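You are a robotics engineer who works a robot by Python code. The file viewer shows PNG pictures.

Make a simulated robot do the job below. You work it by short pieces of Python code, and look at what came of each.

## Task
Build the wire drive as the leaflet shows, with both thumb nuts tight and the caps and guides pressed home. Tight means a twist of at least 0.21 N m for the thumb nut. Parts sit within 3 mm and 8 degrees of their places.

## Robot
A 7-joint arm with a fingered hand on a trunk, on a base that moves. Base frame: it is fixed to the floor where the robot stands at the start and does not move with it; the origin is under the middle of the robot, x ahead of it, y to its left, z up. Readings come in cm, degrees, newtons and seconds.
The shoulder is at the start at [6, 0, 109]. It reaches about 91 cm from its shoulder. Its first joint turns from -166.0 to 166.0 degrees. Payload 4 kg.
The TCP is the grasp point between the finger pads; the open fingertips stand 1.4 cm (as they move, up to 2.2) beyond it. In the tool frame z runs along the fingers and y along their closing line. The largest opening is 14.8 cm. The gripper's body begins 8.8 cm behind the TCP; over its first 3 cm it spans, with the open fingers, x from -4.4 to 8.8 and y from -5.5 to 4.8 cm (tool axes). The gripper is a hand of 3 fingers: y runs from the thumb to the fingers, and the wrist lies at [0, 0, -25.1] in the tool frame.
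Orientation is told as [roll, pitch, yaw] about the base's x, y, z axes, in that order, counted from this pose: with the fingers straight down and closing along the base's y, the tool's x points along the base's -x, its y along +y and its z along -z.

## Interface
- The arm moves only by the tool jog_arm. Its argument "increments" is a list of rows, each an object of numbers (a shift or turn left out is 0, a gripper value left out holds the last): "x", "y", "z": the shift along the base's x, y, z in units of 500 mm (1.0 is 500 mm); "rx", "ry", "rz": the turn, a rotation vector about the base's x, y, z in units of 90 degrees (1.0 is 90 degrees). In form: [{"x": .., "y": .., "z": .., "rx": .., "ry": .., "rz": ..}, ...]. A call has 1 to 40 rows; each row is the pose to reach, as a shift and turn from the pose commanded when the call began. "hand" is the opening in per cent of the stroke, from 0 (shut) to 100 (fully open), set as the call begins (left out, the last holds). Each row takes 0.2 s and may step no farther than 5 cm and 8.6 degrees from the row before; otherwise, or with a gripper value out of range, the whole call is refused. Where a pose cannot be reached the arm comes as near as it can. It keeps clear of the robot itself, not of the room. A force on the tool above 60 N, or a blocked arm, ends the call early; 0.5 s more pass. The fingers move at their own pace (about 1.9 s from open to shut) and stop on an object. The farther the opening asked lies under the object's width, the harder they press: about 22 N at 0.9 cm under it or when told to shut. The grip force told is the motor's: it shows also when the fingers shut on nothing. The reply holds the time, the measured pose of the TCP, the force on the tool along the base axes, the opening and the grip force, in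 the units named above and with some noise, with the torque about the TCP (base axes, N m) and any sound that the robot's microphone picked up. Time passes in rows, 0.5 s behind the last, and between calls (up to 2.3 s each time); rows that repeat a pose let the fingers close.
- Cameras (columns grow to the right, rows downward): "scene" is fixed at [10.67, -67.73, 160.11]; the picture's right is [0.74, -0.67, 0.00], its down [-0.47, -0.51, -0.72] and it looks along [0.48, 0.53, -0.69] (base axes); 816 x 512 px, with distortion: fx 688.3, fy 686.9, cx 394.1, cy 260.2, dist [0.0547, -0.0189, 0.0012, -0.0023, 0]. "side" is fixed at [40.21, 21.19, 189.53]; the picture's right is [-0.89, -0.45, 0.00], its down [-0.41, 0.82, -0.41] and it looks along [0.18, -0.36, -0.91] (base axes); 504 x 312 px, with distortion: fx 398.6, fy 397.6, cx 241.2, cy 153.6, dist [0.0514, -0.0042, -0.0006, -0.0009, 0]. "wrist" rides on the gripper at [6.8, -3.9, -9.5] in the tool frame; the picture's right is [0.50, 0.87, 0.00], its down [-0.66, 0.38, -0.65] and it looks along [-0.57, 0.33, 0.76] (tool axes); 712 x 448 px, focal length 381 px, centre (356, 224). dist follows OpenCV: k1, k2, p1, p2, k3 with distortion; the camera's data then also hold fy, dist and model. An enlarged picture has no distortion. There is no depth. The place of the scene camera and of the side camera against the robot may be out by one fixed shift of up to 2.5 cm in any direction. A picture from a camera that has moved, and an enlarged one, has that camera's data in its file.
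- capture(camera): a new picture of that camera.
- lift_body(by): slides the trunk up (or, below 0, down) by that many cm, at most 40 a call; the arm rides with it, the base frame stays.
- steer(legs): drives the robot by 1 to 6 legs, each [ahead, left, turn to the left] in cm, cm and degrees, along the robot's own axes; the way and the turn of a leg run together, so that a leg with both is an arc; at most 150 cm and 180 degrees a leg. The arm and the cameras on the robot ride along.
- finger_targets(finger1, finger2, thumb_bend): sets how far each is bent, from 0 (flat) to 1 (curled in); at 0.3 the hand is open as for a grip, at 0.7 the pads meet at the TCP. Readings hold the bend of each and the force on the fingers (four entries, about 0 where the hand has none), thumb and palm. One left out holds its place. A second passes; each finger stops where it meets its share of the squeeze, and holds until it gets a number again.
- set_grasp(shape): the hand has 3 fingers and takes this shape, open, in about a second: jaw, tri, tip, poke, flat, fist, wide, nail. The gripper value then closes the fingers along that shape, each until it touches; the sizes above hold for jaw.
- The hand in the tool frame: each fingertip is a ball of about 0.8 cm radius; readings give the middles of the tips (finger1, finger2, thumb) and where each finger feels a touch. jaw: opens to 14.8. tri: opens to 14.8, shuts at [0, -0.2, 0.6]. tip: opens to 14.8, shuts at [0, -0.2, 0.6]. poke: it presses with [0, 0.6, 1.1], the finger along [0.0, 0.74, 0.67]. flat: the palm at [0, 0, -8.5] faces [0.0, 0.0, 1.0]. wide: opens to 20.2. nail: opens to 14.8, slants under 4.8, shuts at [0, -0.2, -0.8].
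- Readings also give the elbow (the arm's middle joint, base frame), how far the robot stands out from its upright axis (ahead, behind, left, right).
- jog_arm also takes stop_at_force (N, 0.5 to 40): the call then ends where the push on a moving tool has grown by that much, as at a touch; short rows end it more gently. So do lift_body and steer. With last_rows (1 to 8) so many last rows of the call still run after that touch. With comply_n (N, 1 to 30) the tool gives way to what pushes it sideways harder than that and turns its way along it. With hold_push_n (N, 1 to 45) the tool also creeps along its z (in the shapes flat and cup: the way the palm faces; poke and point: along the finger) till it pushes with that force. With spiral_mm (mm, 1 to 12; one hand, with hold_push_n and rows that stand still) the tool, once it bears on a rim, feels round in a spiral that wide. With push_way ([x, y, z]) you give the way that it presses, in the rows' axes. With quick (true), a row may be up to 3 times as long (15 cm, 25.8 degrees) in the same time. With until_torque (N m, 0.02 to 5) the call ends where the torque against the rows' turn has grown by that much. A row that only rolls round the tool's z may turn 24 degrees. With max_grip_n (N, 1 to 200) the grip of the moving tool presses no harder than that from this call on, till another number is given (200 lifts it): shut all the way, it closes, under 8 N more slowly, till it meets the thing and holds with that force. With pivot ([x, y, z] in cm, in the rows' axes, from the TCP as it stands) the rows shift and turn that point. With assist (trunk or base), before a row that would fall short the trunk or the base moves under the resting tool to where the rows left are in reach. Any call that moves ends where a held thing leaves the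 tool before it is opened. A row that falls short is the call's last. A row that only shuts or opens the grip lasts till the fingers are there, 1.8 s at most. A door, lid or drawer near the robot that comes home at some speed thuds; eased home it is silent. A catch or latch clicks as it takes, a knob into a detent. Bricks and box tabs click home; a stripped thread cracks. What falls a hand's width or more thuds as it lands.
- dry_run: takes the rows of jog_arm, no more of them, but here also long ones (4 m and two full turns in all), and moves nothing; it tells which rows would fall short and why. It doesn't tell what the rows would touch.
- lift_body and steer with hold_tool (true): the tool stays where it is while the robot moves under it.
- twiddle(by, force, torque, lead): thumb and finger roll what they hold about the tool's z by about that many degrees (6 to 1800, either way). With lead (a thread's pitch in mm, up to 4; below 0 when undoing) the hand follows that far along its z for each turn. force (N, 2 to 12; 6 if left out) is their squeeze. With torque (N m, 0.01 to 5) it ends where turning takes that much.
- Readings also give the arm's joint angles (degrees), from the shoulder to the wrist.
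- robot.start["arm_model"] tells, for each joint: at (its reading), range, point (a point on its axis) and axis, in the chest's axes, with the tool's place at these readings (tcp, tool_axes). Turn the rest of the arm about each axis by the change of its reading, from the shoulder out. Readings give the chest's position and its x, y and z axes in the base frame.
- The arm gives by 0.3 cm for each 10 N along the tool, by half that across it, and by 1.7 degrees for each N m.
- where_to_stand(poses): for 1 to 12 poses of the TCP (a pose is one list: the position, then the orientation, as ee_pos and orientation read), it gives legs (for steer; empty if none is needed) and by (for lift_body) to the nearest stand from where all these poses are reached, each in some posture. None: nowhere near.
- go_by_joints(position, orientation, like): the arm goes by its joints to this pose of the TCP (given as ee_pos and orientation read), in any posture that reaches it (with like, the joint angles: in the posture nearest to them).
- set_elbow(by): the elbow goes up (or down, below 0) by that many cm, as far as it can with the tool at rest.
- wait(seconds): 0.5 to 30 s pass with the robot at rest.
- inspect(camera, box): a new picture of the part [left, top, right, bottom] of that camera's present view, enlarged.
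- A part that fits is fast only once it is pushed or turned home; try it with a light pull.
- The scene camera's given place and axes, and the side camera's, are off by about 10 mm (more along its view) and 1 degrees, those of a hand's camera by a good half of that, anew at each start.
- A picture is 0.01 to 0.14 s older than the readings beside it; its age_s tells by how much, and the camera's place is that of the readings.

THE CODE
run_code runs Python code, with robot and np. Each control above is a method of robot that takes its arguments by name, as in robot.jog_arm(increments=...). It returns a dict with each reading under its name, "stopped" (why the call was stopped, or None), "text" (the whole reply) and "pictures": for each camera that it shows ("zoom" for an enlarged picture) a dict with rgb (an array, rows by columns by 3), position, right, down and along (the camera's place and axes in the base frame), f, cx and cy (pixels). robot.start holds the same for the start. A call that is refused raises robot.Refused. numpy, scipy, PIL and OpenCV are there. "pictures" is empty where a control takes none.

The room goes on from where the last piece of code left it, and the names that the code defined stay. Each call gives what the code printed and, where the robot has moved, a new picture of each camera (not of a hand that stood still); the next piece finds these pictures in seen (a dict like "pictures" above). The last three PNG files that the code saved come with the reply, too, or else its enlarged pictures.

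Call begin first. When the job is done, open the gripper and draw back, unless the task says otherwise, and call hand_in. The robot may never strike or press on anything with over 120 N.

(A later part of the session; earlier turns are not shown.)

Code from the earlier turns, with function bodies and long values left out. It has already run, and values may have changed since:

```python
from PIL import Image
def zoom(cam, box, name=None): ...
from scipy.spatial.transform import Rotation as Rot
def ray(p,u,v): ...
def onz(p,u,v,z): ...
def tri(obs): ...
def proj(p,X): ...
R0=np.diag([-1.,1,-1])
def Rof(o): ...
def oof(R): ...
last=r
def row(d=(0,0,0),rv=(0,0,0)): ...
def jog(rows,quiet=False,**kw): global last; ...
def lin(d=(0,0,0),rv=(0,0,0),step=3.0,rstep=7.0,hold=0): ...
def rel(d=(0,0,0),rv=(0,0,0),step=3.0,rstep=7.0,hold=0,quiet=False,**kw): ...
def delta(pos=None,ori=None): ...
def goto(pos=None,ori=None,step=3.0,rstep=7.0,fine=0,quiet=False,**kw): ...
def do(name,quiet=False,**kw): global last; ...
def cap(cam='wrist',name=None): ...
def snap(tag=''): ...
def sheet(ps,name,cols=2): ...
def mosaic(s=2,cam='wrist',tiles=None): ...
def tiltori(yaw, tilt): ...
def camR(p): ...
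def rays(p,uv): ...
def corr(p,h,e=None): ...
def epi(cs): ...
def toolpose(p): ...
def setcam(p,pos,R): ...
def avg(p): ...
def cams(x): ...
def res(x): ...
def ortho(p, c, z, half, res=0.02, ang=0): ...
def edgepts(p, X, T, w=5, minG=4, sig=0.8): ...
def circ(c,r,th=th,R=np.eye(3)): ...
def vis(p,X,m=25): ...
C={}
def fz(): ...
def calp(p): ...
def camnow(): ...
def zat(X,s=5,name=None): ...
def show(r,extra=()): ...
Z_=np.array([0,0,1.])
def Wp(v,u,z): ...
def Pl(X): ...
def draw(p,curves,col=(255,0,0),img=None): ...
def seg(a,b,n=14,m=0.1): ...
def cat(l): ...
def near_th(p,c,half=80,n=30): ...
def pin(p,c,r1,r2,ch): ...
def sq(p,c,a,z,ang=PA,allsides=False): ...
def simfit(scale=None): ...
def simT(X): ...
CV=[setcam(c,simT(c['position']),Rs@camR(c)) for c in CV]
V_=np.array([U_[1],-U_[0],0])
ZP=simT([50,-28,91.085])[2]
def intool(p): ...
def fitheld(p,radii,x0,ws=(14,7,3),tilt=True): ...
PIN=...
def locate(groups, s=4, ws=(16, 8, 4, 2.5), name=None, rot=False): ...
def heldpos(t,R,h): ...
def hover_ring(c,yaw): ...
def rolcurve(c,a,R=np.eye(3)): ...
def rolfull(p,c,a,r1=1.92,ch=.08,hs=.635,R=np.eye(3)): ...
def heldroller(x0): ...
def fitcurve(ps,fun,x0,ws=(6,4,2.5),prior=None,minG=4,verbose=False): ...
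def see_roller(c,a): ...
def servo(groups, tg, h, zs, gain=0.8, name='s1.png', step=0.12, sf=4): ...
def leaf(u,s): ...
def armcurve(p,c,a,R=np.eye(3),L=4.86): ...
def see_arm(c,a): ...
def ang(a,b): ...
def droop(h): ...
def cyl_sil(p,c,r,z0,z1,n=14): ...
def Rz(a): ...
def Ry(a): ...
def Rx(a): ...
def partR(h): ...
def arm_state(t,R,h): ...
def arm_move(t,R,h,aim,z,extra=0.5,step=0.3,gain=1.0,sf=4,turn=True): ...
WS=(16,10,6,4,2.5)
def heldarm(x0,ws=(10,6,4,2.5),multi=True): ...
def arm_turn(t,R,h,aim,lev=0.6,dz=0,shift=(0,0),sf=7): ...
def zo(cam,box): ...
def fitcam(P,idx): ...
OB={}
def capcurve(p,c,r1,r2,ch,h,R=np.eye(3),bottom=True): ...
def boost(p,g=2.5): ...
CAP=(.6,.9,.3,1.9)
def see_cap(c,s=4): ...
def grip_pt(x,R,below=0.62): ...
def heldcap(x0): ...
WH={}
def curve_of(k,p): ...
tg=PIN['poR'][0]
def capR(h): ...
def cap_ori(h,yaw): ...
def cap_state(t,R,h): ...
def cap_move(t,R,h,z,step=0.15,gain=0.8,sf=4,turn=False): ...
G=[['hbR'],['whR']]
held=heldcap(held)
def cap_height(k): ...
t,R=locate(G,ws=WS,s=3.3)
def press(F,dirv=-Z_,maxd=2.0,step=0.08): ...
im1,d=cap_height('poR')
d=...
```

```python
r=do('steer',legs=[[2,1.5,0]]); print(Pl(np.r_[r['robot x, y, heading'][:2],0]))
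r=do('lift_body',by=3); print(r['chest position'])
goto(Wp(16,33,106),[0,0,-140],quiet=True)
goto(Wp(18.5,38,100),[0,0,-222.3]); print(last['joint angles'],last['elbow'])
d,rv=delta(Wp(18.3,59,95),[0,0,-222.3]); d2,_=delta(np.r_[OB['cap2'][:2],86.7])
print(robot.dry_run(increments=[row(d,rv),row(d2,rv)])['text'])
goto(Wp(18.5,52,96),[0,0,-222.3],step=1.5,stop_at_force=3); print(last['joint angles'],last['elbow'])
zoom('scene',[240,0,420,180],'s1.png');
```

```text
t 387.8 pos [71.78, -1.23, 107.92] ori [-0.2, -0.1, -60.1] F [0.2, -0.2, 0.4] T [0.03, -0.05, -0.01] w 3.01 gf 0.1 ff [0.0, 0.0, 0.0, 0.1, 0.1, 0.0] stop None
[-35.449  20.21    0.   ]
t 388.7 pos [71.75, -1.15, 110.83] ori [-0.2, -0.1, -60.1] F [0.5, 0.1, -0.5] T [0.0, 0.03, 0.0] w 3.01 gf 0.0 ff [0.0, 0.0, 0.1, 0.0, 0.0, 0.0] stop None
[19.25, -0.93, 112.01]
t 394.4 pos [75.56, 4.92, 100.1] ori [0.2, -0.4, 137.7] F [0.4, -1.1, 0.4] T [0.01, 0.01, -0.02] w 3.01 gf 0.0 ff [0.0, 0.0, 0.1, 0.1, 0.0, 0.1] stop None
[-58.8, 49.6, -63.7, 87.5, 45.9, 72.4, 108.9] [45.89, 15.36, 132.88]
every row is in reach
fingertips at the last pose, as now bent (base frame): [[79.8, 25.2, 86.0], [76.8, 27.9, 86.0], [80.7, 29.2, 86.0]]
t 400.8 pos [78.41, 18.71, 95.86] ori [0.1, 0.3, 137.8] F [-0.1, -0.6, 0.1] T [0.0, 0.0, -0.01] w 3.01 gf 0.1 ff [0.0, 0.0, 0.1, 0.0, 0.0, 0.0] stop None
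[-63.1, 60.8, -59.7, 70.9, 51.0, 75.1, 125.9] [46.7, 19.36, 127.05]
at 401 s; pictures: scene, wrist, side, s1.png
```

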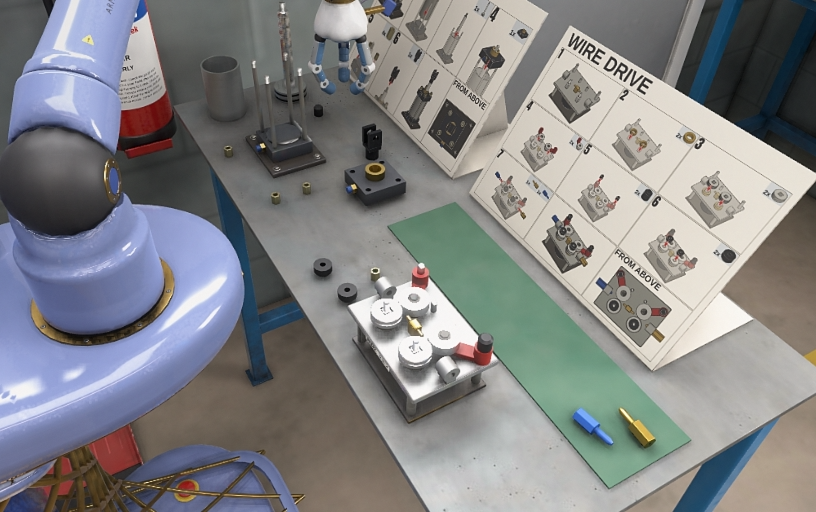

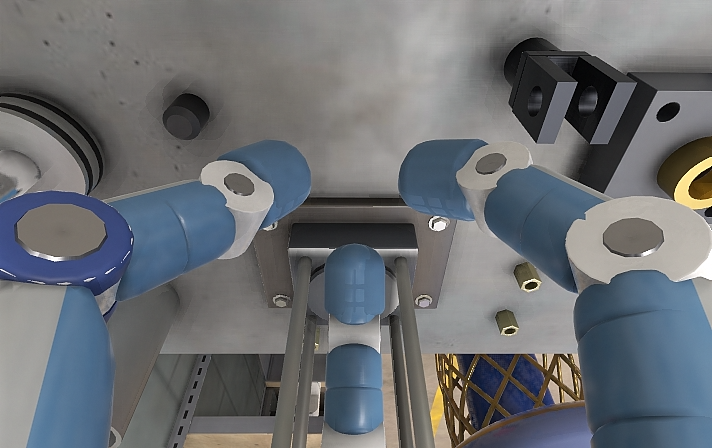

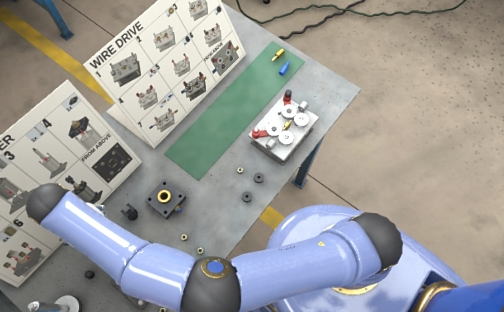

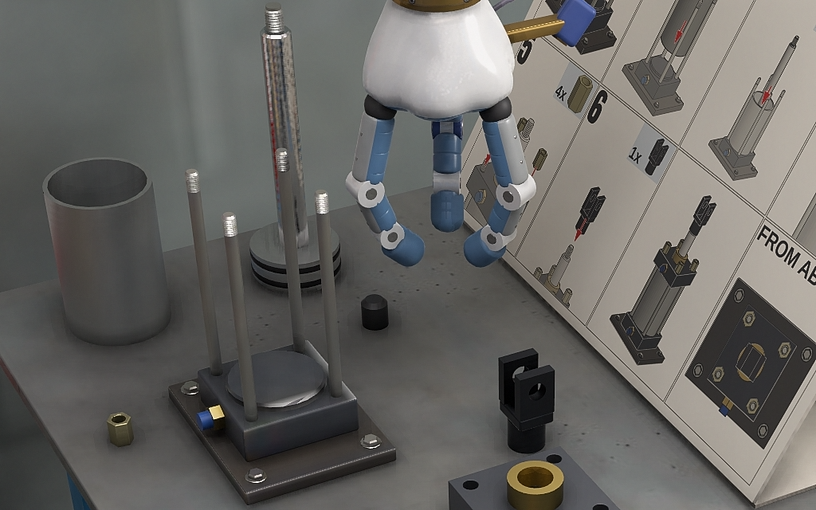

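```python
c2=np.r_[OB['cap2'][:2],86.81]; o2=[0,0,-222.3]
goto(np.r_[c2[:2],90]+0.3*V_,o2,step=1.2,stop_at_force=3); print(last['joint angles'],last['elbow'])
assert not last['stopped']
x,p=see_cap(c2); R2=Rof(o2); d=grip_pt(x,R2,0.68)-p['t']
rel(d+[0,0,0.9],step=0.4,hold=1,stop_at_force=3)
x,p=see_cap(x); d=grip_pt(x,R2,0.68)-p['t']; print(d)
rel(d*[.8,.8,1],step=0.15,hold=1,stop_at_force=3)
x,p=see_cap(x); d=grip_pt(x,R2,0.68)-p['t']; print(d,last['elbow'])
zoom('scene',[240,0,420,180],'s2.png');
```

```text
t 405.3 pos [79.54, 27.42, 89.96] ori [-0.1, 0.1, 137.7] F [-0.8, -1.0, -0.3] T [0.01, -0.05, -0.02] w 3.01 gf 0.1 ff [0.1, 0.0, 0.0, 0.0, 0.0, 0.1] stop None
[-62.2, 71.0, -54.9, 55.1, 53.2, 74.8, 138.6] [48.37, 20.85, 121.3]
cap [78.916 27.273 86.829] 0.24 115 [79.477 27.426 89.955]
t 407.1 pos [79.02, 27.11, 87.78] ori [-0.2, 0.1, 137.7] F [-0.7, 0.5, 0.1] T [0.01, 0.01, 0.02] w 3.01 gf 0.0 ff [0.0, 0.0, 0.0, 0.1, 0.0, 0.0] stop None
cap [78.952 27.156 86.836] 0.26 112 [78.928 27.065 87.77 ]
[ 0.024  0.091 -1.014]
t 409.1 pos [79.01, 27.3, 86.78] ori [-0.2, 0.1, 137.7] F [0.1, 0.0, 0.8] T [0.0, -0.01, -0.03] w 3.01 gf 0.0 ff [0.0, 0.1, 0.1, 0.0, 0.1, 0.1] stop None
cap [78.994 27.19  86.901] 0.24 112 [78.951 27.289 86.779]
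[ 0.043 -0.099  0.042] [48.11, 21.65, 120.06]
at 409 s; pictures: scene, wrist, side, s1.png, s2.png
```

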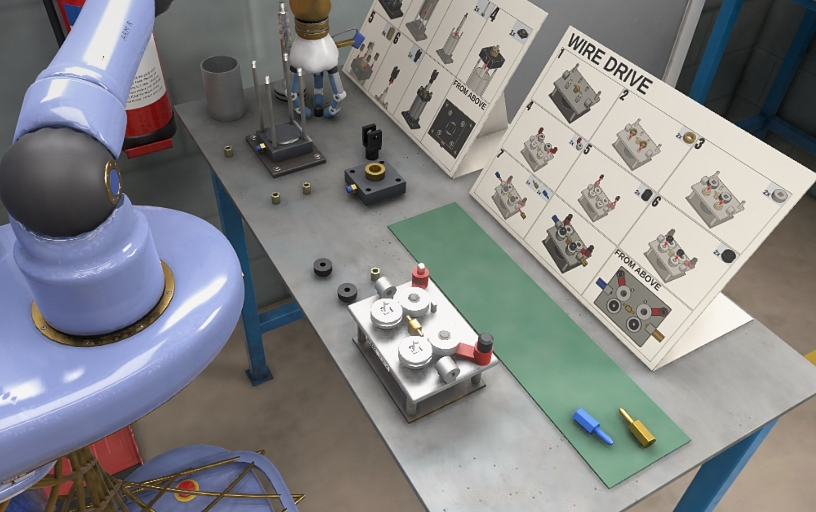

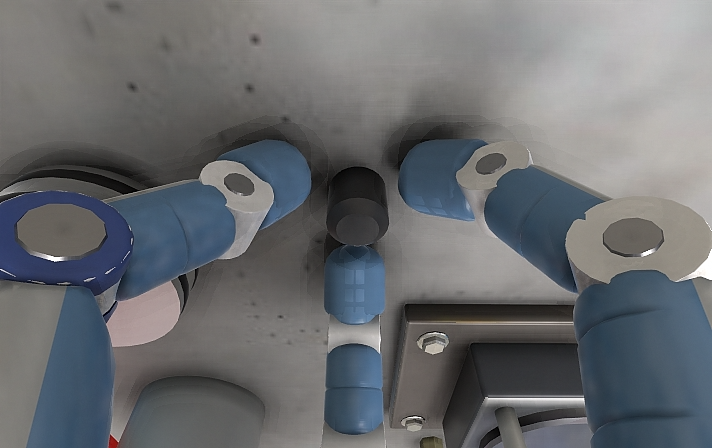

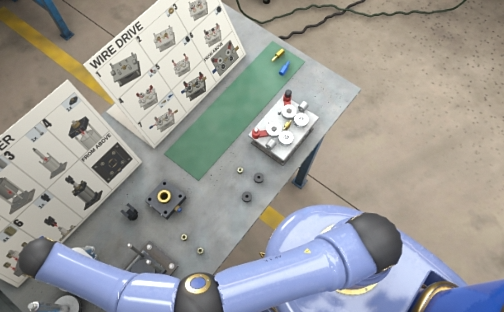

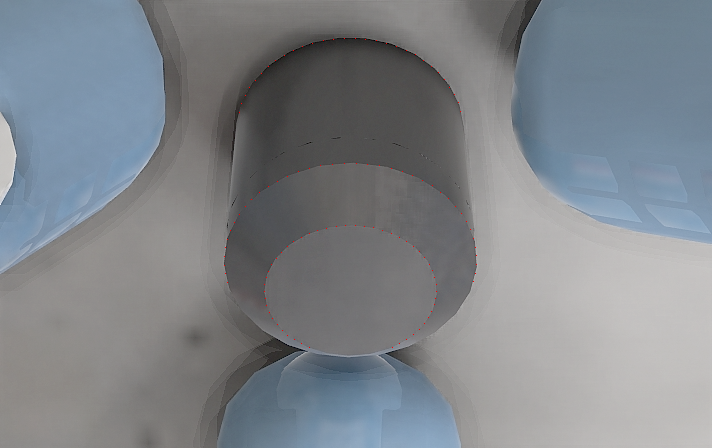

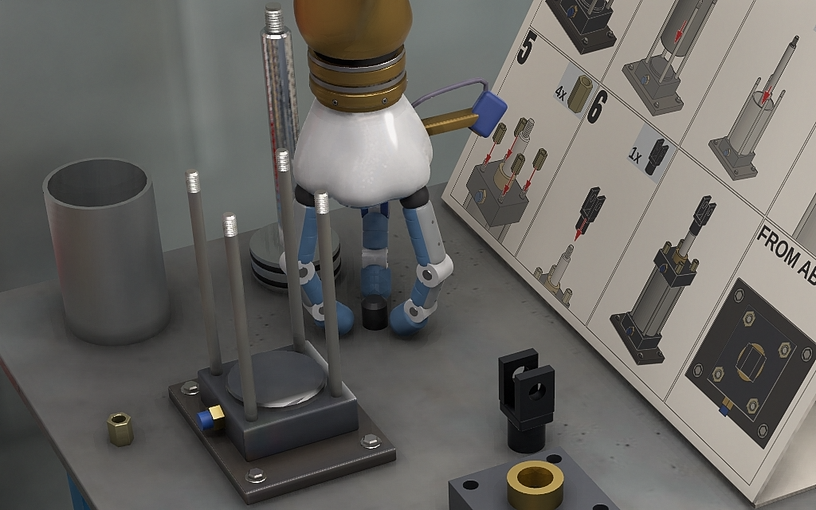

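```python
rel([0.02,-0.05,-0.03],hold=1,quiet=True)
r=rel(hold=10,hand=0,max_grip_n=7); assert r['grip_width']>1.1
rel([0,0,2],step=0.5,hold=1,stop_at_force=4,quiet=True)
held=heldcap([0,0,0.1,0,0])
goto(Wp(18.5,53,96),o2,step=1.2,stop_at_force=4); assert not last['stopped']
goto(Wp(18.5,38,101),o2,step=1.5,stop_at_force=4); assert not last['stopped']
tg=PIN['poL'][0]
goto(Wp(12,22,104),[0,0,-120],quiet=True)
goto([tg[0],tg[1],101],cap_ori(held,-10),quiet=True)
goto([tg[0],tg[1],98],cap_ori(held,-10),step=0.6,stop_at_force=3); print(last['joint angles'])
held=heldcap(held)
t,R=locate([['poL','hbL'],['whL']],ws=WS,name='s1.png',s=3.3)
_=cap_state(t,R,held)
```

```text
t 412.8 pos [79.04, 27.24, 86.67] ori [-0.2, 0.1, 137.7] F [0.05, -0.01, -0.06] T [0.0, 0.0, -0.02] w 1.46 gf 7.2 ff [5.9, 6.2, 0.1, 0.0, 6.2, 0.1] stop None
   >> touch: [[0.85, 0.51, 0.48], [-0.69, 0.49, 0.6], [-0.04, -0.9, 0.56]]
held [-0.052  0.028  0.257  0.25   1.45 ] 0.26 94
t 418.9 pos [78.68, 19.51, 96.08] ori [0.2, -0.1, 137.8] F [1.0, 0.3, 0.3] T [-0.01, 0.01, 0.02] w 1.44 gf 5.3 ff [4.9, 4.8, 0.0, 0.1, 5.3, 0.1] stop None
   >> touch: [[0.83, 0.51, 0.45], [-0.73, 0.5, 0.58], [0.01, -0.81, 0.54]]
t 425.8 pos [75.75, 4.92, 100.82] ori [0.2, -0.1, 137.8] F [-0.5, 0.4, 0.3] T [0.0, 0.0, 0.02] w 1.45 gf 6.8 ff [5.4, 6.0, 0.0, 0.0, 6.0, 0.0] stop None
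   >> touch: [[0.93, 0.51, 0.45], [-0.59, 0.4, 0.5], [0.02, -0.8, 0.51]]
t 434.9 pos [58.17, -22.52, 97.72] ori [0.0, -1.3, -10.1] F [-1.0, 0.2, -0.1] T [0.02, 0.0, -0.01] w 1.4 gf 4.4 ff [4.9, 4.3, 0.1, 0.0, 4.6, 0.0] stop None
   >> touch: [[0.86, 0.61, 0.49], [-0.63, 0.38, 0.59], [-0.04, -0.79, 0.43]]
[-7.4, 18.9, -31.6, 119.3, 14.9, 44.2, -125.3]
held [-0.059  0.032  0.259  0.449  1.83 ] 0.27 107
plate offset [ 0.002 -0.003  0.061] res 0.27 168 of 210 true tcp [ 58.102 -22.553  97.705]
   mouth off [ 0.031 -0.251] z 96.06 | tilt [ 0.442 -0.534]
at 435 s; pictures: scene, wrist, side, s2.png, s1.png
```

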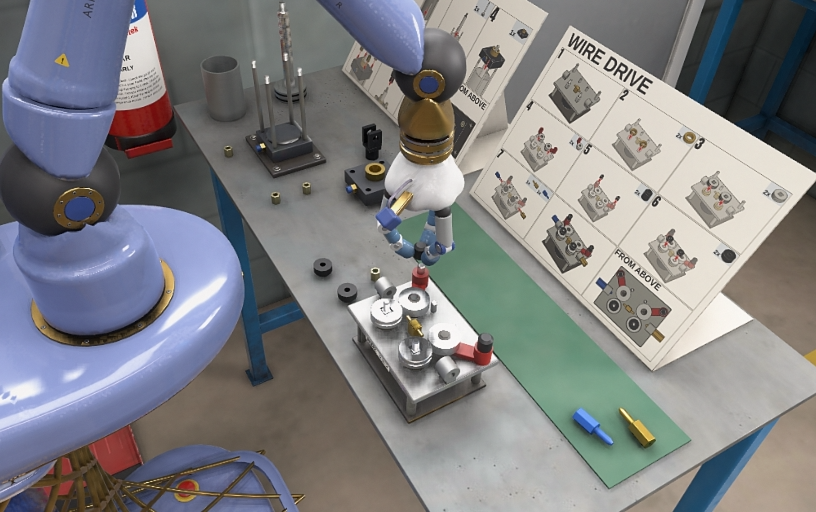

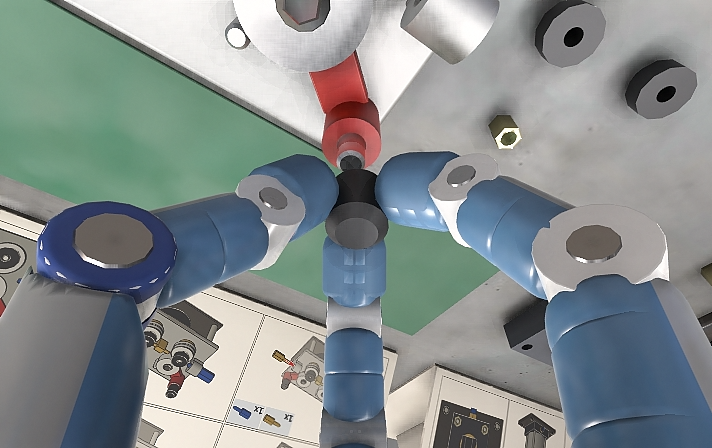

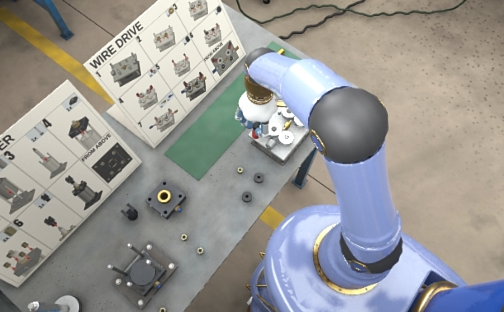

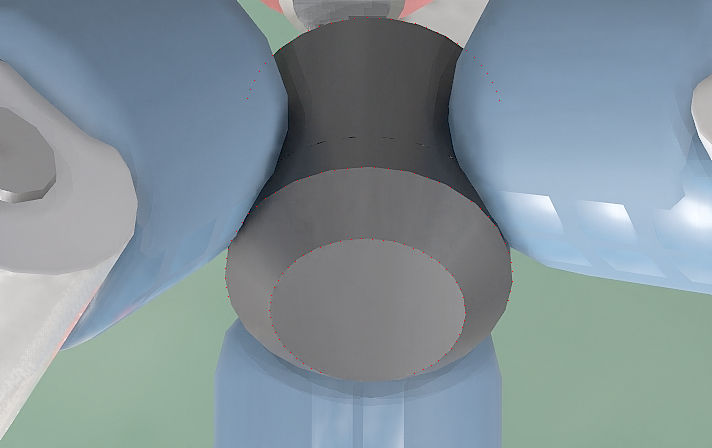

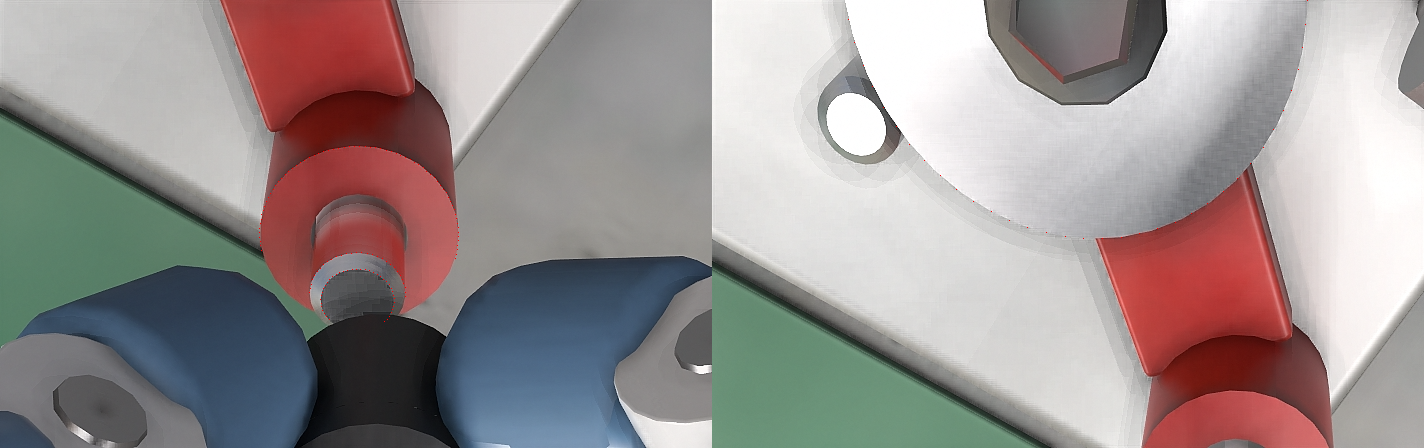

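```python
G=[['hbL'],['whL']]
cap_move(t,R,held,95.4,step=0.15)
t,R=locate(G,ws=WS,s=3.3)
cap_move(t,R,held,95.0,step=0.1)
t,R=locate(G,ws=WS,s=3.3)
cap_move(t,R,held,94.7,step=0.1,gain=0.6)
held=heldcap(held); t,R=locate(G,ws=WS,s=3.3); Rp,bot=cap_state(t,R,held)
d=tg-bot
if np.linalg.norm(d[:2])<0.11:
    rel([.5*d[0],.5*d[1],-1.65],step=0.08,stop_at_force=8)
    held=heldcap(held); t,R=locate(G,ws=WS,s=3.3,name='s1.png'); _=cap_state(t,R,held)
```

```text
mouth off [ 0.031 -0.251] z 96.06 | tilt [ 0.442 -0.534]
t 436.2 pos [58.05, -22.71, 96.99] ori [0.0, -1.3, -10.0] F [0.0, 0.9, 0.7] T [-0.01, 0.01, -0.02] w 1.4 gf 4.7 ff [4.9, 4.3, 0.0, 0.0, 4.5, 0.0] stop None
   >> touch: [[0.88, 0.51, 0.48], [-0.67, 0.39, 0.52], [-0.02, -0.86, 0.44]]
plate offset [-0.029  0.004  0.013] res 0.25 100 of 140 true tcp [ 58.024 -22.688  96.992]
   mouth off [ 0.11  -0.114] z 95.35 | tilt [ 0.437 -0.469]
t 437.5 pos [58.07, -22.91, 96.64] ori [0.0, -1.3, -10.0] F [1.0, -0.3, 0.1] T [0.01, -0.02, -0.01] w 1.4 gf 5.4 ff [4.8, 4.4, 0.0, 0.1, 4.5, 0.0] stop None
   >> touch: [[0.93, 0.4, 0.53], [-0.66, 0.35, 0.59], [-0.04, -0.82, 0.48]]
plate offset [ 0.025 -0.073 -0.011] res 0.26 93 of 140 true tcp [ 58.081 -22.824  96.698]
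   mouth off [0.052 0.021] z 95.06 | tilt [ 0.409 -0.518]
t 438.7 pos [58.18, -22.93, 96.29] ori [0.0, -1.3, -10.1] F [0.2, 0.2, 0.7] T [-0.02, -0.04, -0.04] w 1.32 gf 5.0 ff [3.9, 4.3, 0.0, 0.1, 4.1, 0.0] stop None
   >> touch: [[0.9, 0.53, 0.55], [-0.73, 0.37, 0.54], [-0.03, -0.78, 0.5]]
held [-0.109  0.075  0.236 -0.786 -0.085] 0.24 106
plate offset [-0.049 -0.026  0.019] res 0.23 86 of 140 true tcp [ 58.184 -22.88   96.325]
   mouth off [-0.064  0.078] z 94.66 | tilt [-1.228  1.07 ]
t 443.2 pos [58.1, -22.71, 94.92] ori [-0.1, -1.4, -10.1] F [0.5, -1.1, 3.5] T [0.01, -0.02, 0.02] w 1.44 gf 7.1 ff [6.0, 6.0, 0.1, 0.0, 6.3, 0.0] stop None
   >> touch: [[0.88, 0.55, 0.56], [-0.76, 0.34, 0.65], [0.0, -0.79, 0.52]]
held [-0.055  0.031  0.35   0.026  1.594] 0.22 99
plate offset [0.004 0.043 0.046] res 0.25 61 of 140 true tcp [ 58.153 -22.8    94.849]
   mouth off [-0.029  0.015] z 93.3 | tilt [0.19  0.021]
at 443 s; pictures: scene, wrist, side, s2.png, s1.png
```

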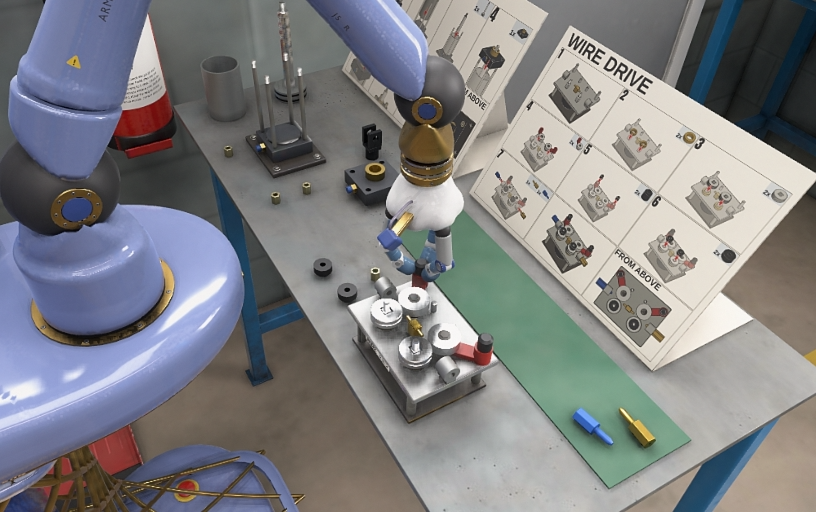

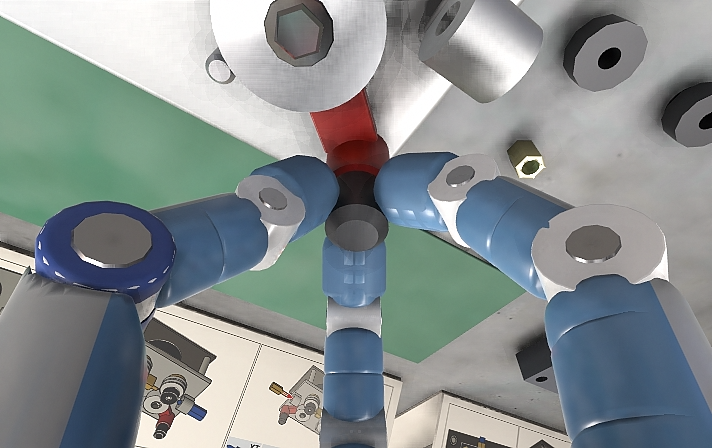

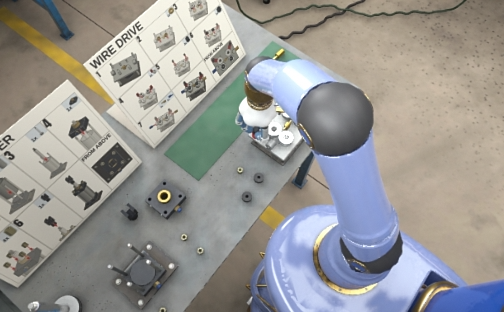

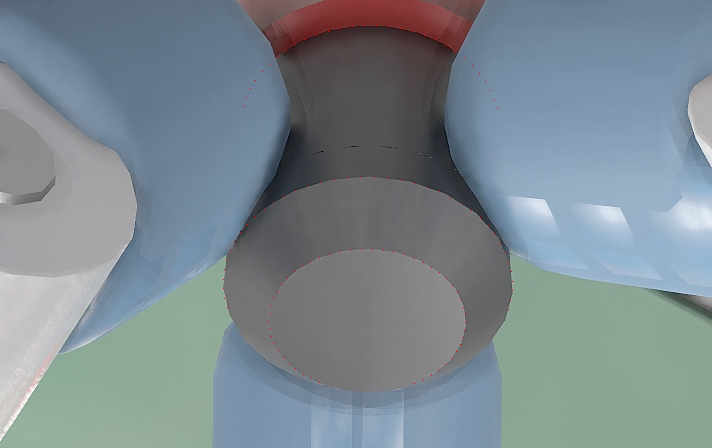

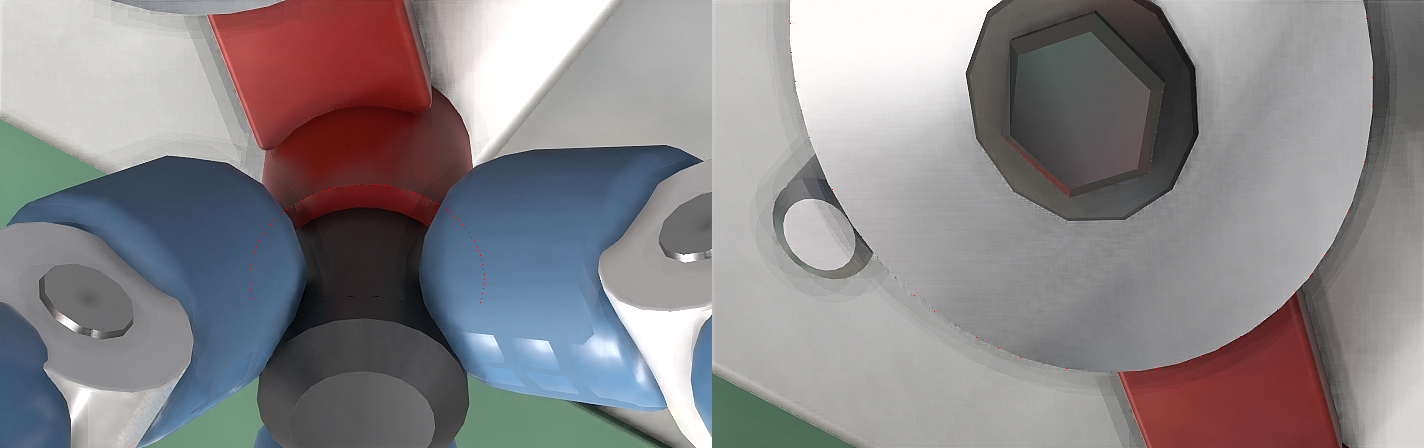

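```python
rel(hold=5,hold_push_n=6)
rel(hold=5,hand=19)
rel([0,0,3.0],step=0.5,stop_at_force=4)
im1,d=cap_height('poL')
rel(hold=10,hand=0,max_grip_n=25,quiet=True)
goto(ori=[0,0,-10],quiet=True)
t,R=locate(G,ws=WS,s=3.3); d=tg-t; print(d)
rel([d[0],d[1],97.1-t[2]],step=0.15,hold=1,stop_at_force=3)
r=press(4,maxd=1.0)
r=rel(hold=12,hold_push_n=16)
rel([0,0,1.8],step=0.5,hold=3,hand=20)
im2,d=cap_height('poL'); sheet([im1,im2],'s1.png')
```

```text
t 444.6 pos [58.24, -22.77, 94.76] ori [0.0, -1.5, -10.0] F [0.06, -0.45, 5.5] T [0.0, 0.0, -0.01] w 1.48 gf 6.8 ff [6.5, 6.8, 0.1, 0.0, 7.2, 0.1] stop None
   >> touch: [[0.92, 0.53, 0.44], [-0.69, 0.42, 0.63], [0.04, -0.82, 0.53]]
t 447.6 pos [58.25, -22.77, 94.79] ori [0.0, -1.3, -10.0] F [0.02, 0.21, 0.45] T [0.02, 0.04, 0.01] w 2.85 gf 0.1 ff [0.1, 0.1, 0.1, 0.0, 0.1, 0.0] stop None
   >> heard: snap
t 449.2 pos [58.17, -22.74, 97.61] ori [-0.1, -1.4, -9.9] F [0.2, -0.3, 0.1] T [0.0, -0.01, 0.0] w 2.85 gf 0.0 ff [0.1, 0.0, 0.0, 0.0, 0.0, 0.0] stop None
cap top [ 7.227  7.184 95.267] gap to hub 0.052 0.23 0.24
plate offset [ 0.048 -0.046  0.105] res 0.24 102 of 140 true tcp [ 58.161 -22.724  97.502]
[-0.1   -0.019 -2.972]
t 453.9 pos [58.16, -22.68, 97.27] ori [-0.4, 0.0, -9.9] F [-0.2, -0.6, -0.6] T [0.01, 0.01, -0.02] w 0.0 gf 21.8 ff [0.0, 0.0, 0.1, 0.0, 0.0, 0.1] stop None
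t 456.1 pos [58.0, -22.67, 96.9] ori [-0.4, 0.0, -10.0] F [0.1, 0.5, 1.4] T [0.02, -0.02, 0.01] w 0.0 gf 22.2 ff [0.0, 0.1, 0.0, 0.1, 0.0, 0.0] stop stopped in row 9: the force on the tool changed by as much as was asked; the commanded pose now lies on the row's line, as far along as the tool got
   >> stopped in row 9: the force on the tool changed by as much as was asked; the commanded pose now lies on the row's line, as far along as the tool got
t 458.9 pos [58.11, -22.71, 96.78] ori [-0.1, -0.1, -10.1] F [1.53, 0.7, 14.53] T [0.03, -0.07, -0.01] w 0.0 gf 21.6 ff [0.1, 0.0, 0.1, 0.1, 0.1, 0.0] stop None
t 460.4 pos [57.94, -22.92, 98.05] ori [-0.1, 0.3, -10.0] F [-0.09, -0.09, -0.23] T [0.03, -0.02, -0.02] w 2.97 gf 0.1 ff [0.0, 0.0, 0.1, 0.1, 0.0, 0.1] stop None
cap top [ 7.081  7.057 95.187] gap to hub -0.029 0.77 0.24
at 460 s; pictures: scene, wrist, side, s1.png
```

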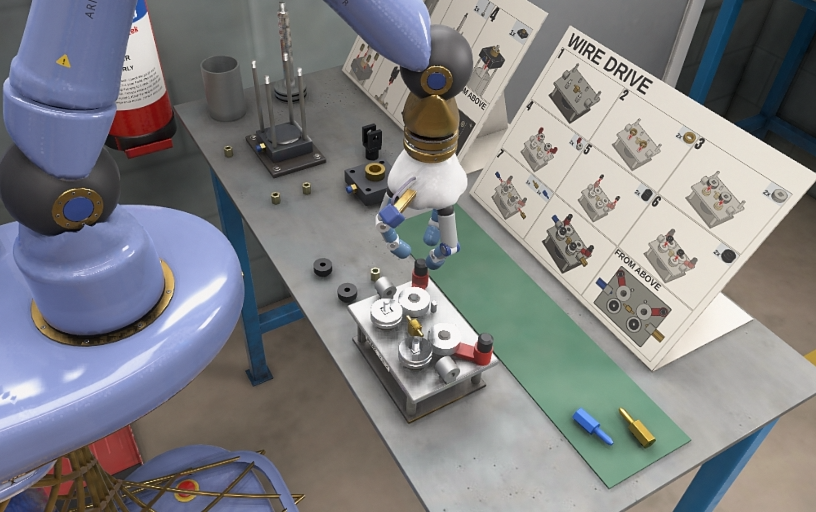

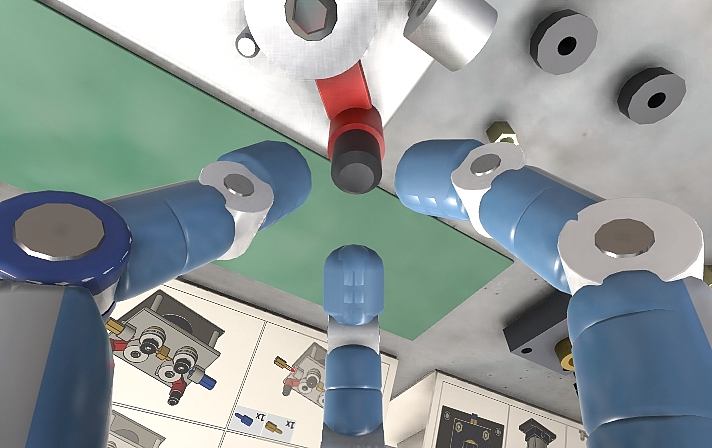

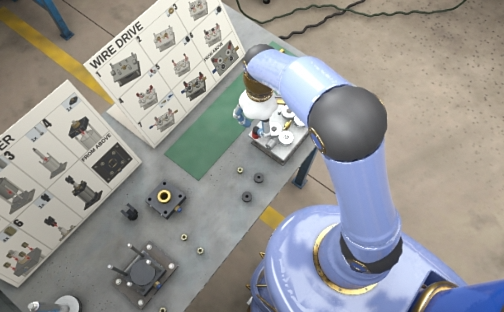

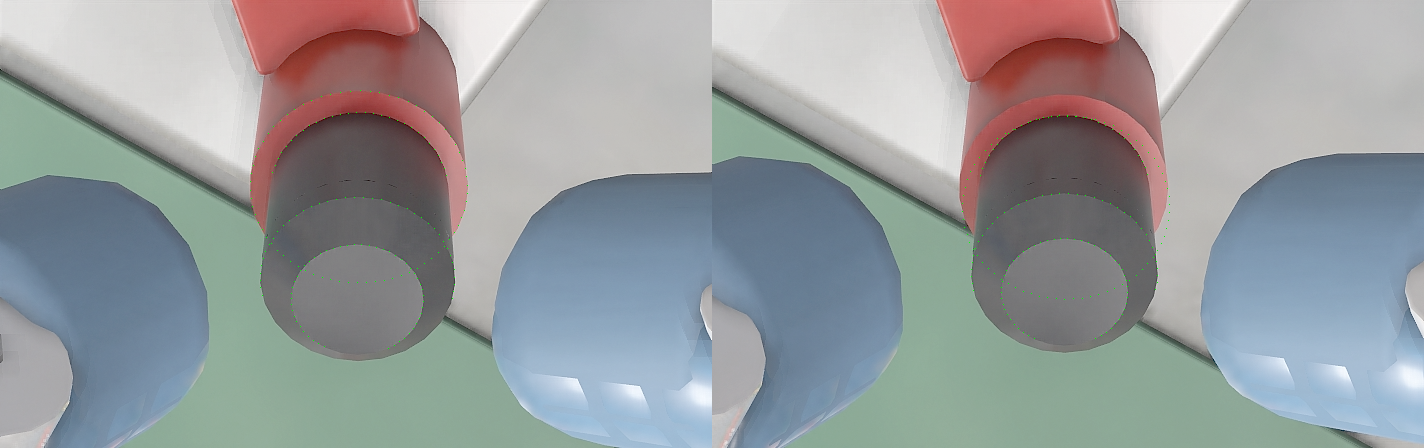

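```python
rel([0,0,8],quiet=True)
goto(Wp(8,22,108),[0,0,-60],quiet=True)
r=do('steer',legs=[[-6,0,0],[0,-22,0]]); print(r['robot x, y, heading'],Pl(np.r_[r['robot x, y, heading'][:2],0]),r['chest position'])
print('hexnut',Pl(onz(CV[5],1067,437,86.4)))
c=C['nutB']
goto([c[0],c[1],101],[0,0,-72.3],hand=29,quiet=True)
goto([c[0],c[1],90],[0,0,-72.3],step=1.2,stop_at_force=3); print(last['joint angles'])
p=boost(zat(c[:3]-[0,0,.4],3.5)); Image.fromarray(p['rgb']).save('s1.png')
zoom('scene',[690,235,745,275],'s2.png');
```

```text
t 465.8 pos [51.36, -29.03, 107.86] ori [0.3, 0.1, -59.9] F [0.3, 0.4, 0.5] T [0.02, -0.04, -0.02] w 2.97 gf 0.1 ff [0.1, 0.1, 0.1, 0.0, 0.0, 0.0] stop None
[8.49, -21.69, -11.8] [-41.413  -2.301   0.   ] [8.7, -21.58, 112.33]
hexnut [ 5.421 16.252 86.4  ]
t 472.6 pos [52.59, -13.62, 89.99] ori [-0.2, -0.1, -72.2] F [0.1, 0.0, 0.2] T [0.02, 0.02, -0.01] w 4.35 gf 0.0 ff [0.1, 0.1, 0.1, 0.0, 0.0, 0.1] stop None
[-38.2, 28.4, -14.9, 119.9, 12.7, 33.4, -15.5]
at 473 s; pictures: scene, wrist, side, s1.png, s2.png
```

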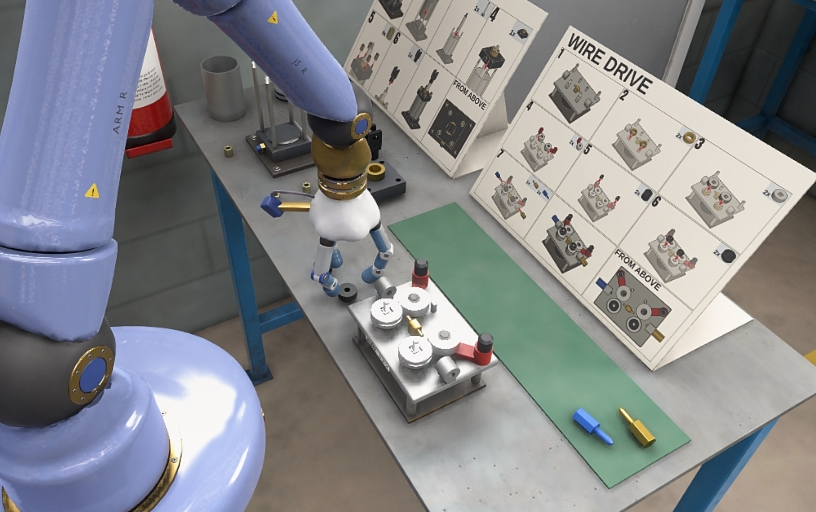

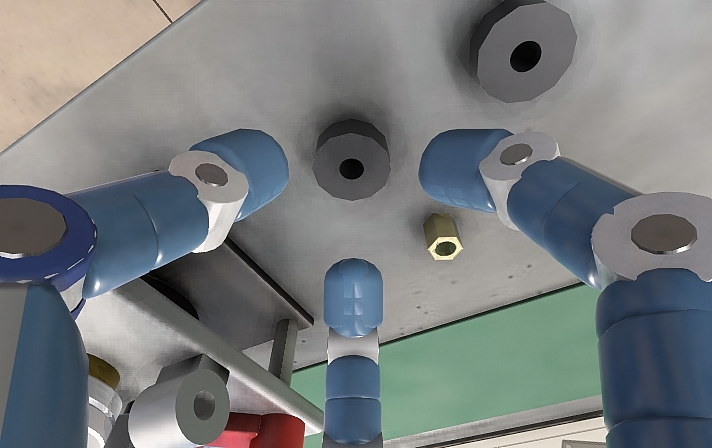

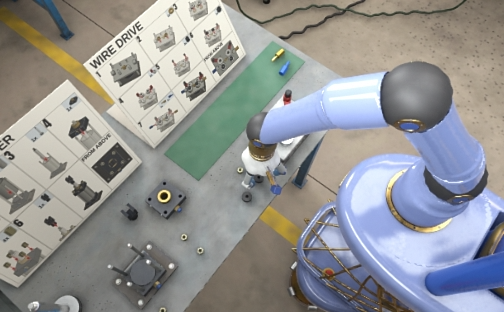

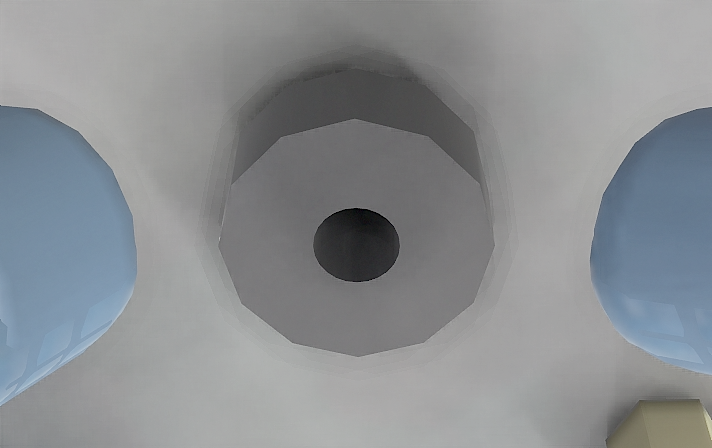

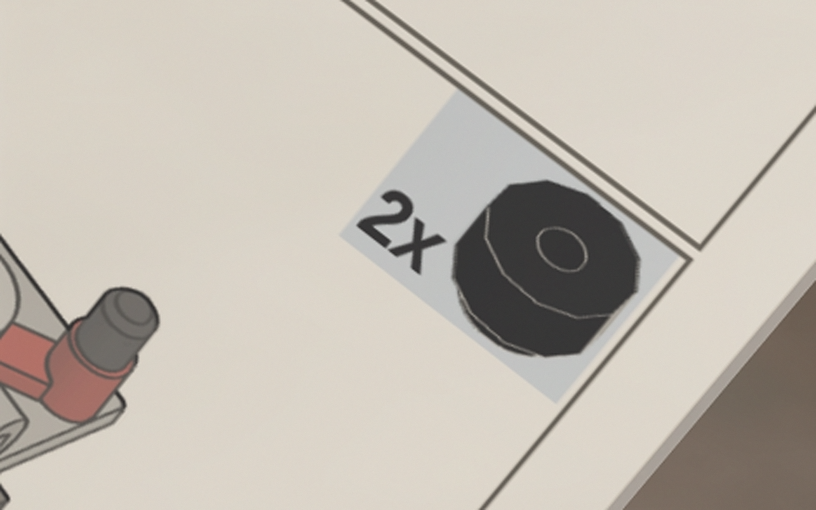

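```python
def nutcurve(p,c,a,Rr,rh,R=np.eye(3),hk=None):
    c=np.array(c); v=[c+R@np.array([Rr*np.cos(np.radians(a+30*k)),Rr*np.sin(np.radians(a+30*k)),0]) for k in range(13)]
    l=[seg(v[k],v[k+1],7,0.15) for k in range(12)]+[circ(c,rh,R=R)]
    return cat(l)
a0=-72.3+210
x,e,n=fitcurve([p],lambda x,p:nutcurve(p,x[:3],*x[3:]),np.r_[c[:3],a0,1.4,.43],ws=(20,12,8,4,2.5),prior=[1,1,.003,10,.2,.1],minG=2); print(x,e,n,p['t'])
NUT=x[4:].copy()
def see_nut(c,a,s=3.3,multi=False):
    p=boost(zat(np.array(c[:3]),s)); best=None
    for da in ((0,10,20) if multi else (0,)):
        x,e,n=fitcurve([p],lambda x,p:nutcurve(p,x[:3],x[3],*NUT),np.r_[c[:3],a+da],ws=(20,12,8,4,2.5),prior=[1,1,.1,20],minG=2)
        if best is None or n/(e+.2)>best[2]/(best[1]+.2): best=(x,e,n)
    x=best[0]; print('nut',*best,p['t'])
    Image.fromarray(draw(p,[nutcurve(p,x[:3],x[3],*NUT)[0]])).save('s1.png'); return x,p
def pick_nut(x,p,yaw):
    # flats toward the fingers
    yaw=yaw+((x[3]+15-(yaw+30))+15)%30-15; print('yaw',yaw)
    d=x[:3]-p['t']; _,rv=delta(None,[0,0,yaw])
    rel(d+[0,0,0.9],rv,step=0.5,rstep=3,hold=1,stop_at_force=3)
    x,p=see_nut(x,x[3]); d=x[:3]-p['t']; print(d)
    rel(d*[.8,.8,1]+[0,0,0.05],step=0.15,hold=1,stop_at_force=3)
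    x,p=see_nut(x,x[3]); d=x[:3]-p['t']; print(d)
    if np.linalg.norm(d[:2])>0.1: rel([0.6*d[0],0.6*d[1],0],step=0.1,hold=1,stop_at_force=3)
    r=rel(hold=10,hand=0,max_grip_n=9); print(r['fingertips'])
    rel([0,0,2],step=0.5,hold=1,stop_at_force=4)
def heldnut(x0,multi=False):
    q=intool(boost(zat(np.array(last['ee_pos']),3.3)))
    f=lambda x,p:nutcurve(p,x[:3],x[3],*NUT,R=Rot.from_rotvec([x[4],x[5],0],degrees=True).as_matrix()); best=None
    for da in ((0,10,20) if multi else (0,)):
        s=np.array(x0,float); s[3]+=da
        x,e,n=fitcurve([q],f,s,ws=(20,12,8,4,2.5),prior=[1,1,1,20,6,6],minG=2)
        if best is None or n/(e+.2)>best[2]/(best[1]+.2): best=(x,e,n)
    x=best[0]; print('held',*best)
    Image.fromarray(draw(q,[f(x,q)[0]])).save('s2.png'); return x
pick_nut(x,p,-60)
held=heldnut([0,0,0,15,0,0])
```

```text
[ 52.662 -13.872  86.54  139.046   1.408   0.439] 0.15 154 [ 52.6   -13.652  90.008]
yaw -55.95400783198599
t 474.5 pos [52.92, -13.81, 87.38] ori [0.4, 0.3, -56.4] F [-0.5, 0.1, 0.6] T [0.06, 0.0, 0.0] w 4.35 gf 0.1 ff [0.0, 0.0, 0.1, 0.0, 0.0, 0.0] stop None
nut [ 52.77  -13.839  86.502 138.747] 0.21 150 [ 52.885 -13.82   87.401]
[-0.115 -0.019 -0.899]
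t 476.2 pos [52.93, -14.05, 86.59] ori [0.4, 0.4, -56.4] F [0.3, 0.2, -0.7] T [-0.01, 0.03, 0.03] w 4.35 gf 0.1 ff [0.0, 0.0, 0.1, 0.1, 0.1, 0.0] stop None
nut [ 52.754 -13.937  86.499 138.776] 0.13 152 [ 52.826 -13.988  86.592]
[-0.071  0.052 -0.093]
t 479.1 pos [52.94, -14.05, 86.6] ori [0.4, 0.4, -56.4] F [0.01, -0.01, 0.05] T [-0.01, -0.04, 0.02] w 2.44 gf 6.0 ff [5.8, 5.1, 0.0, 0.1, 5.5, 0.0] stop None
   >> touch: [[1.02, 0.63, 0.59], [-1.25, 0.7, 0.42], [0.09, -1.44, 0.61]]
[[1.52, 0.89, 0.71], [-1.68, 0.97, 0.44], [-0.02, -2.13, 0.65]]
t 480.4 pos [52.91, -13.98, 88.57] ori [0.5, 0.4, -56.4] F [-0.6, 0.4, -0.3] T [0.0, -0.01, 0.0] w 2.36 gf 5.9 ff [5.8, 4.5, 0.1, 0.0, 5.4, 0.0] stop None
   >> touch: [[1.04, 0.57, 0.59], [-1.2, 0.65, 0.65], [0.02, -1.46, 0.57]]
held [ 0.16  -0.159 -0.083 14.032 -0.171  0.004] 0.05 156
at 480 s; pictures: scene, wrist, side, s1.png, s2.png
```

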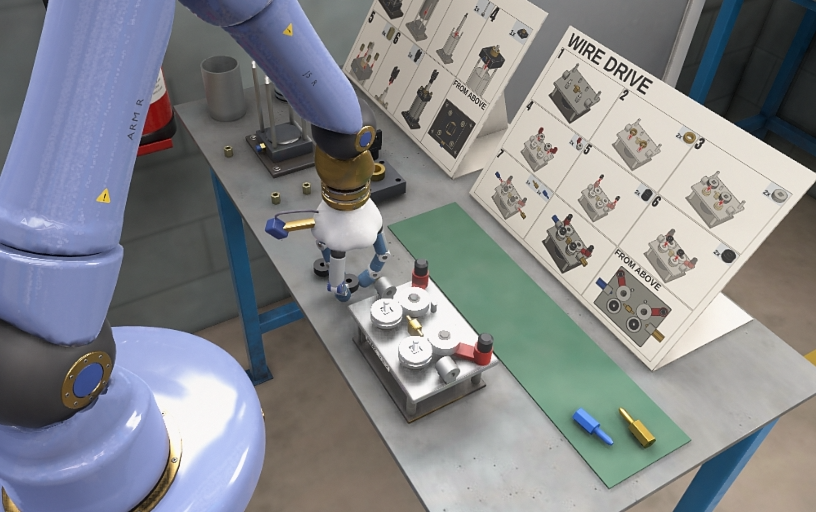

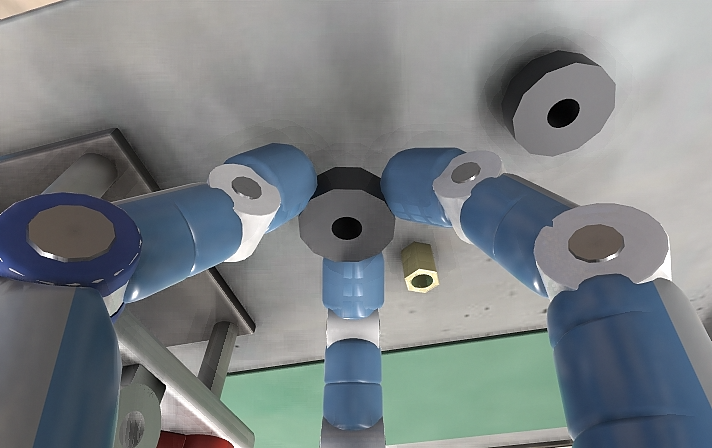

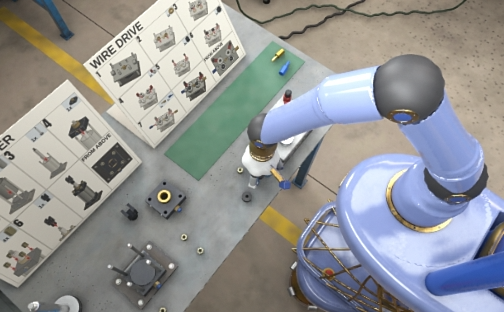

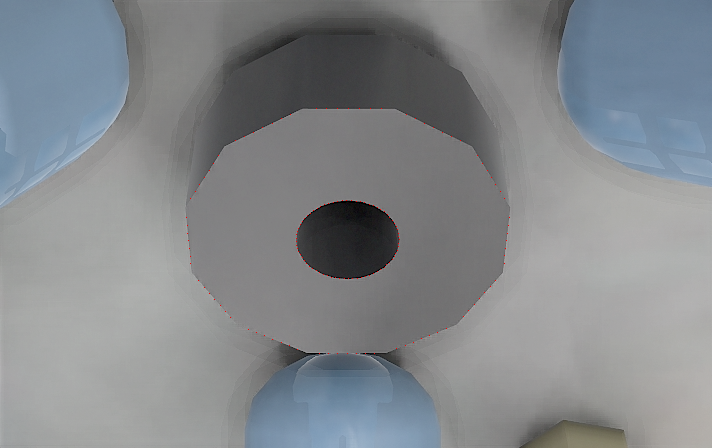

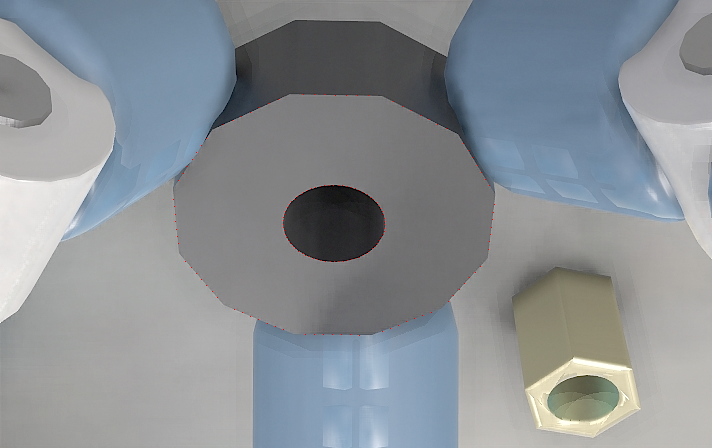

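```python
NH=1.62
def nutR(h): return Rot.from_rotvec([h[4],h[5],0],degrees=True).as_matrix()
def nut_state(t,R,h):
    Rp=R@R0@nutR(h); top=heldpos(t,R,h); bot=top-NH*Rp[:,2]
    print('   mouth off',(tg-bot)[:2],'z',round(bot[2],2),'| tilt',np.degrees(Rp[:2,2])); return Rp,bot
def nut_move(t,R,h,z,step=0.15,gain=0.8,sf=4,turn=False):
    Rp,bot=nut_state(t,R,h)
    rv=np.cross(Rp[:,2],Z_) if turn else np.zeros(3); dR=Rot.from_rotvec(rv).as_matrix()
    nb=t+dR@(bot-t); d=np.r_[gain*(tg-nb)[:2],z-nb[2]]
    return rel(d,np.degrees(rv),step=step,rstep=2,hold=1,stop_at_force=sf,quiet=True)
rel([0,0,12],step=2,quiet=True,stop_at_force=5)
tg=PIN['shR'][0]
goto([tg[0],tg[1],101],[0,0,35],quiet=True)
goto([tg[0],tg[1],98.3],[0,0,35],step=0.6,stop_at_force=3); print(last['joint angles'])
held=heldnut(held)
t,R=locate([['shR'],['roR'],['Rout'],['shL']],ws=WS,name='s1.png',s=3.3)
_=nut_state(t,R,held)
```

```text
t 490.3 pos [48.62, -31.75, 98.35] ori [-0.3, -0.1, 35.2] F [0.3, 0.0, -0.4] T [0.0, 0.01, 0.05] w 2.42 gf 6.1 ff [6.1, 5.3, 0.1, 0.0, 6.5, 0.0] stop None
   >> touch: [[1.1, 0.58, 0.61], [-1.27, 0.65, 0.55], [-0.04, -1.58, 0.68]]
[-4.4, 11.7, -7.7, 124.9, 2.0, 43.2, -141.7]
held [ 0.136 -0.129 -0.066 14.701 -0.766 -1.348] 0.22 140
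plate offset [-0.137  0.022  0.012] res 0.47 266 of 356 true tcp [ 48.745 -31.775  98.385]
   mouth off [-0.279  0.145] z 96.7 | tilt [-1.822  0.079]
at 490 s; pictures: scene, wrist, side, s2.png, s1.png
```

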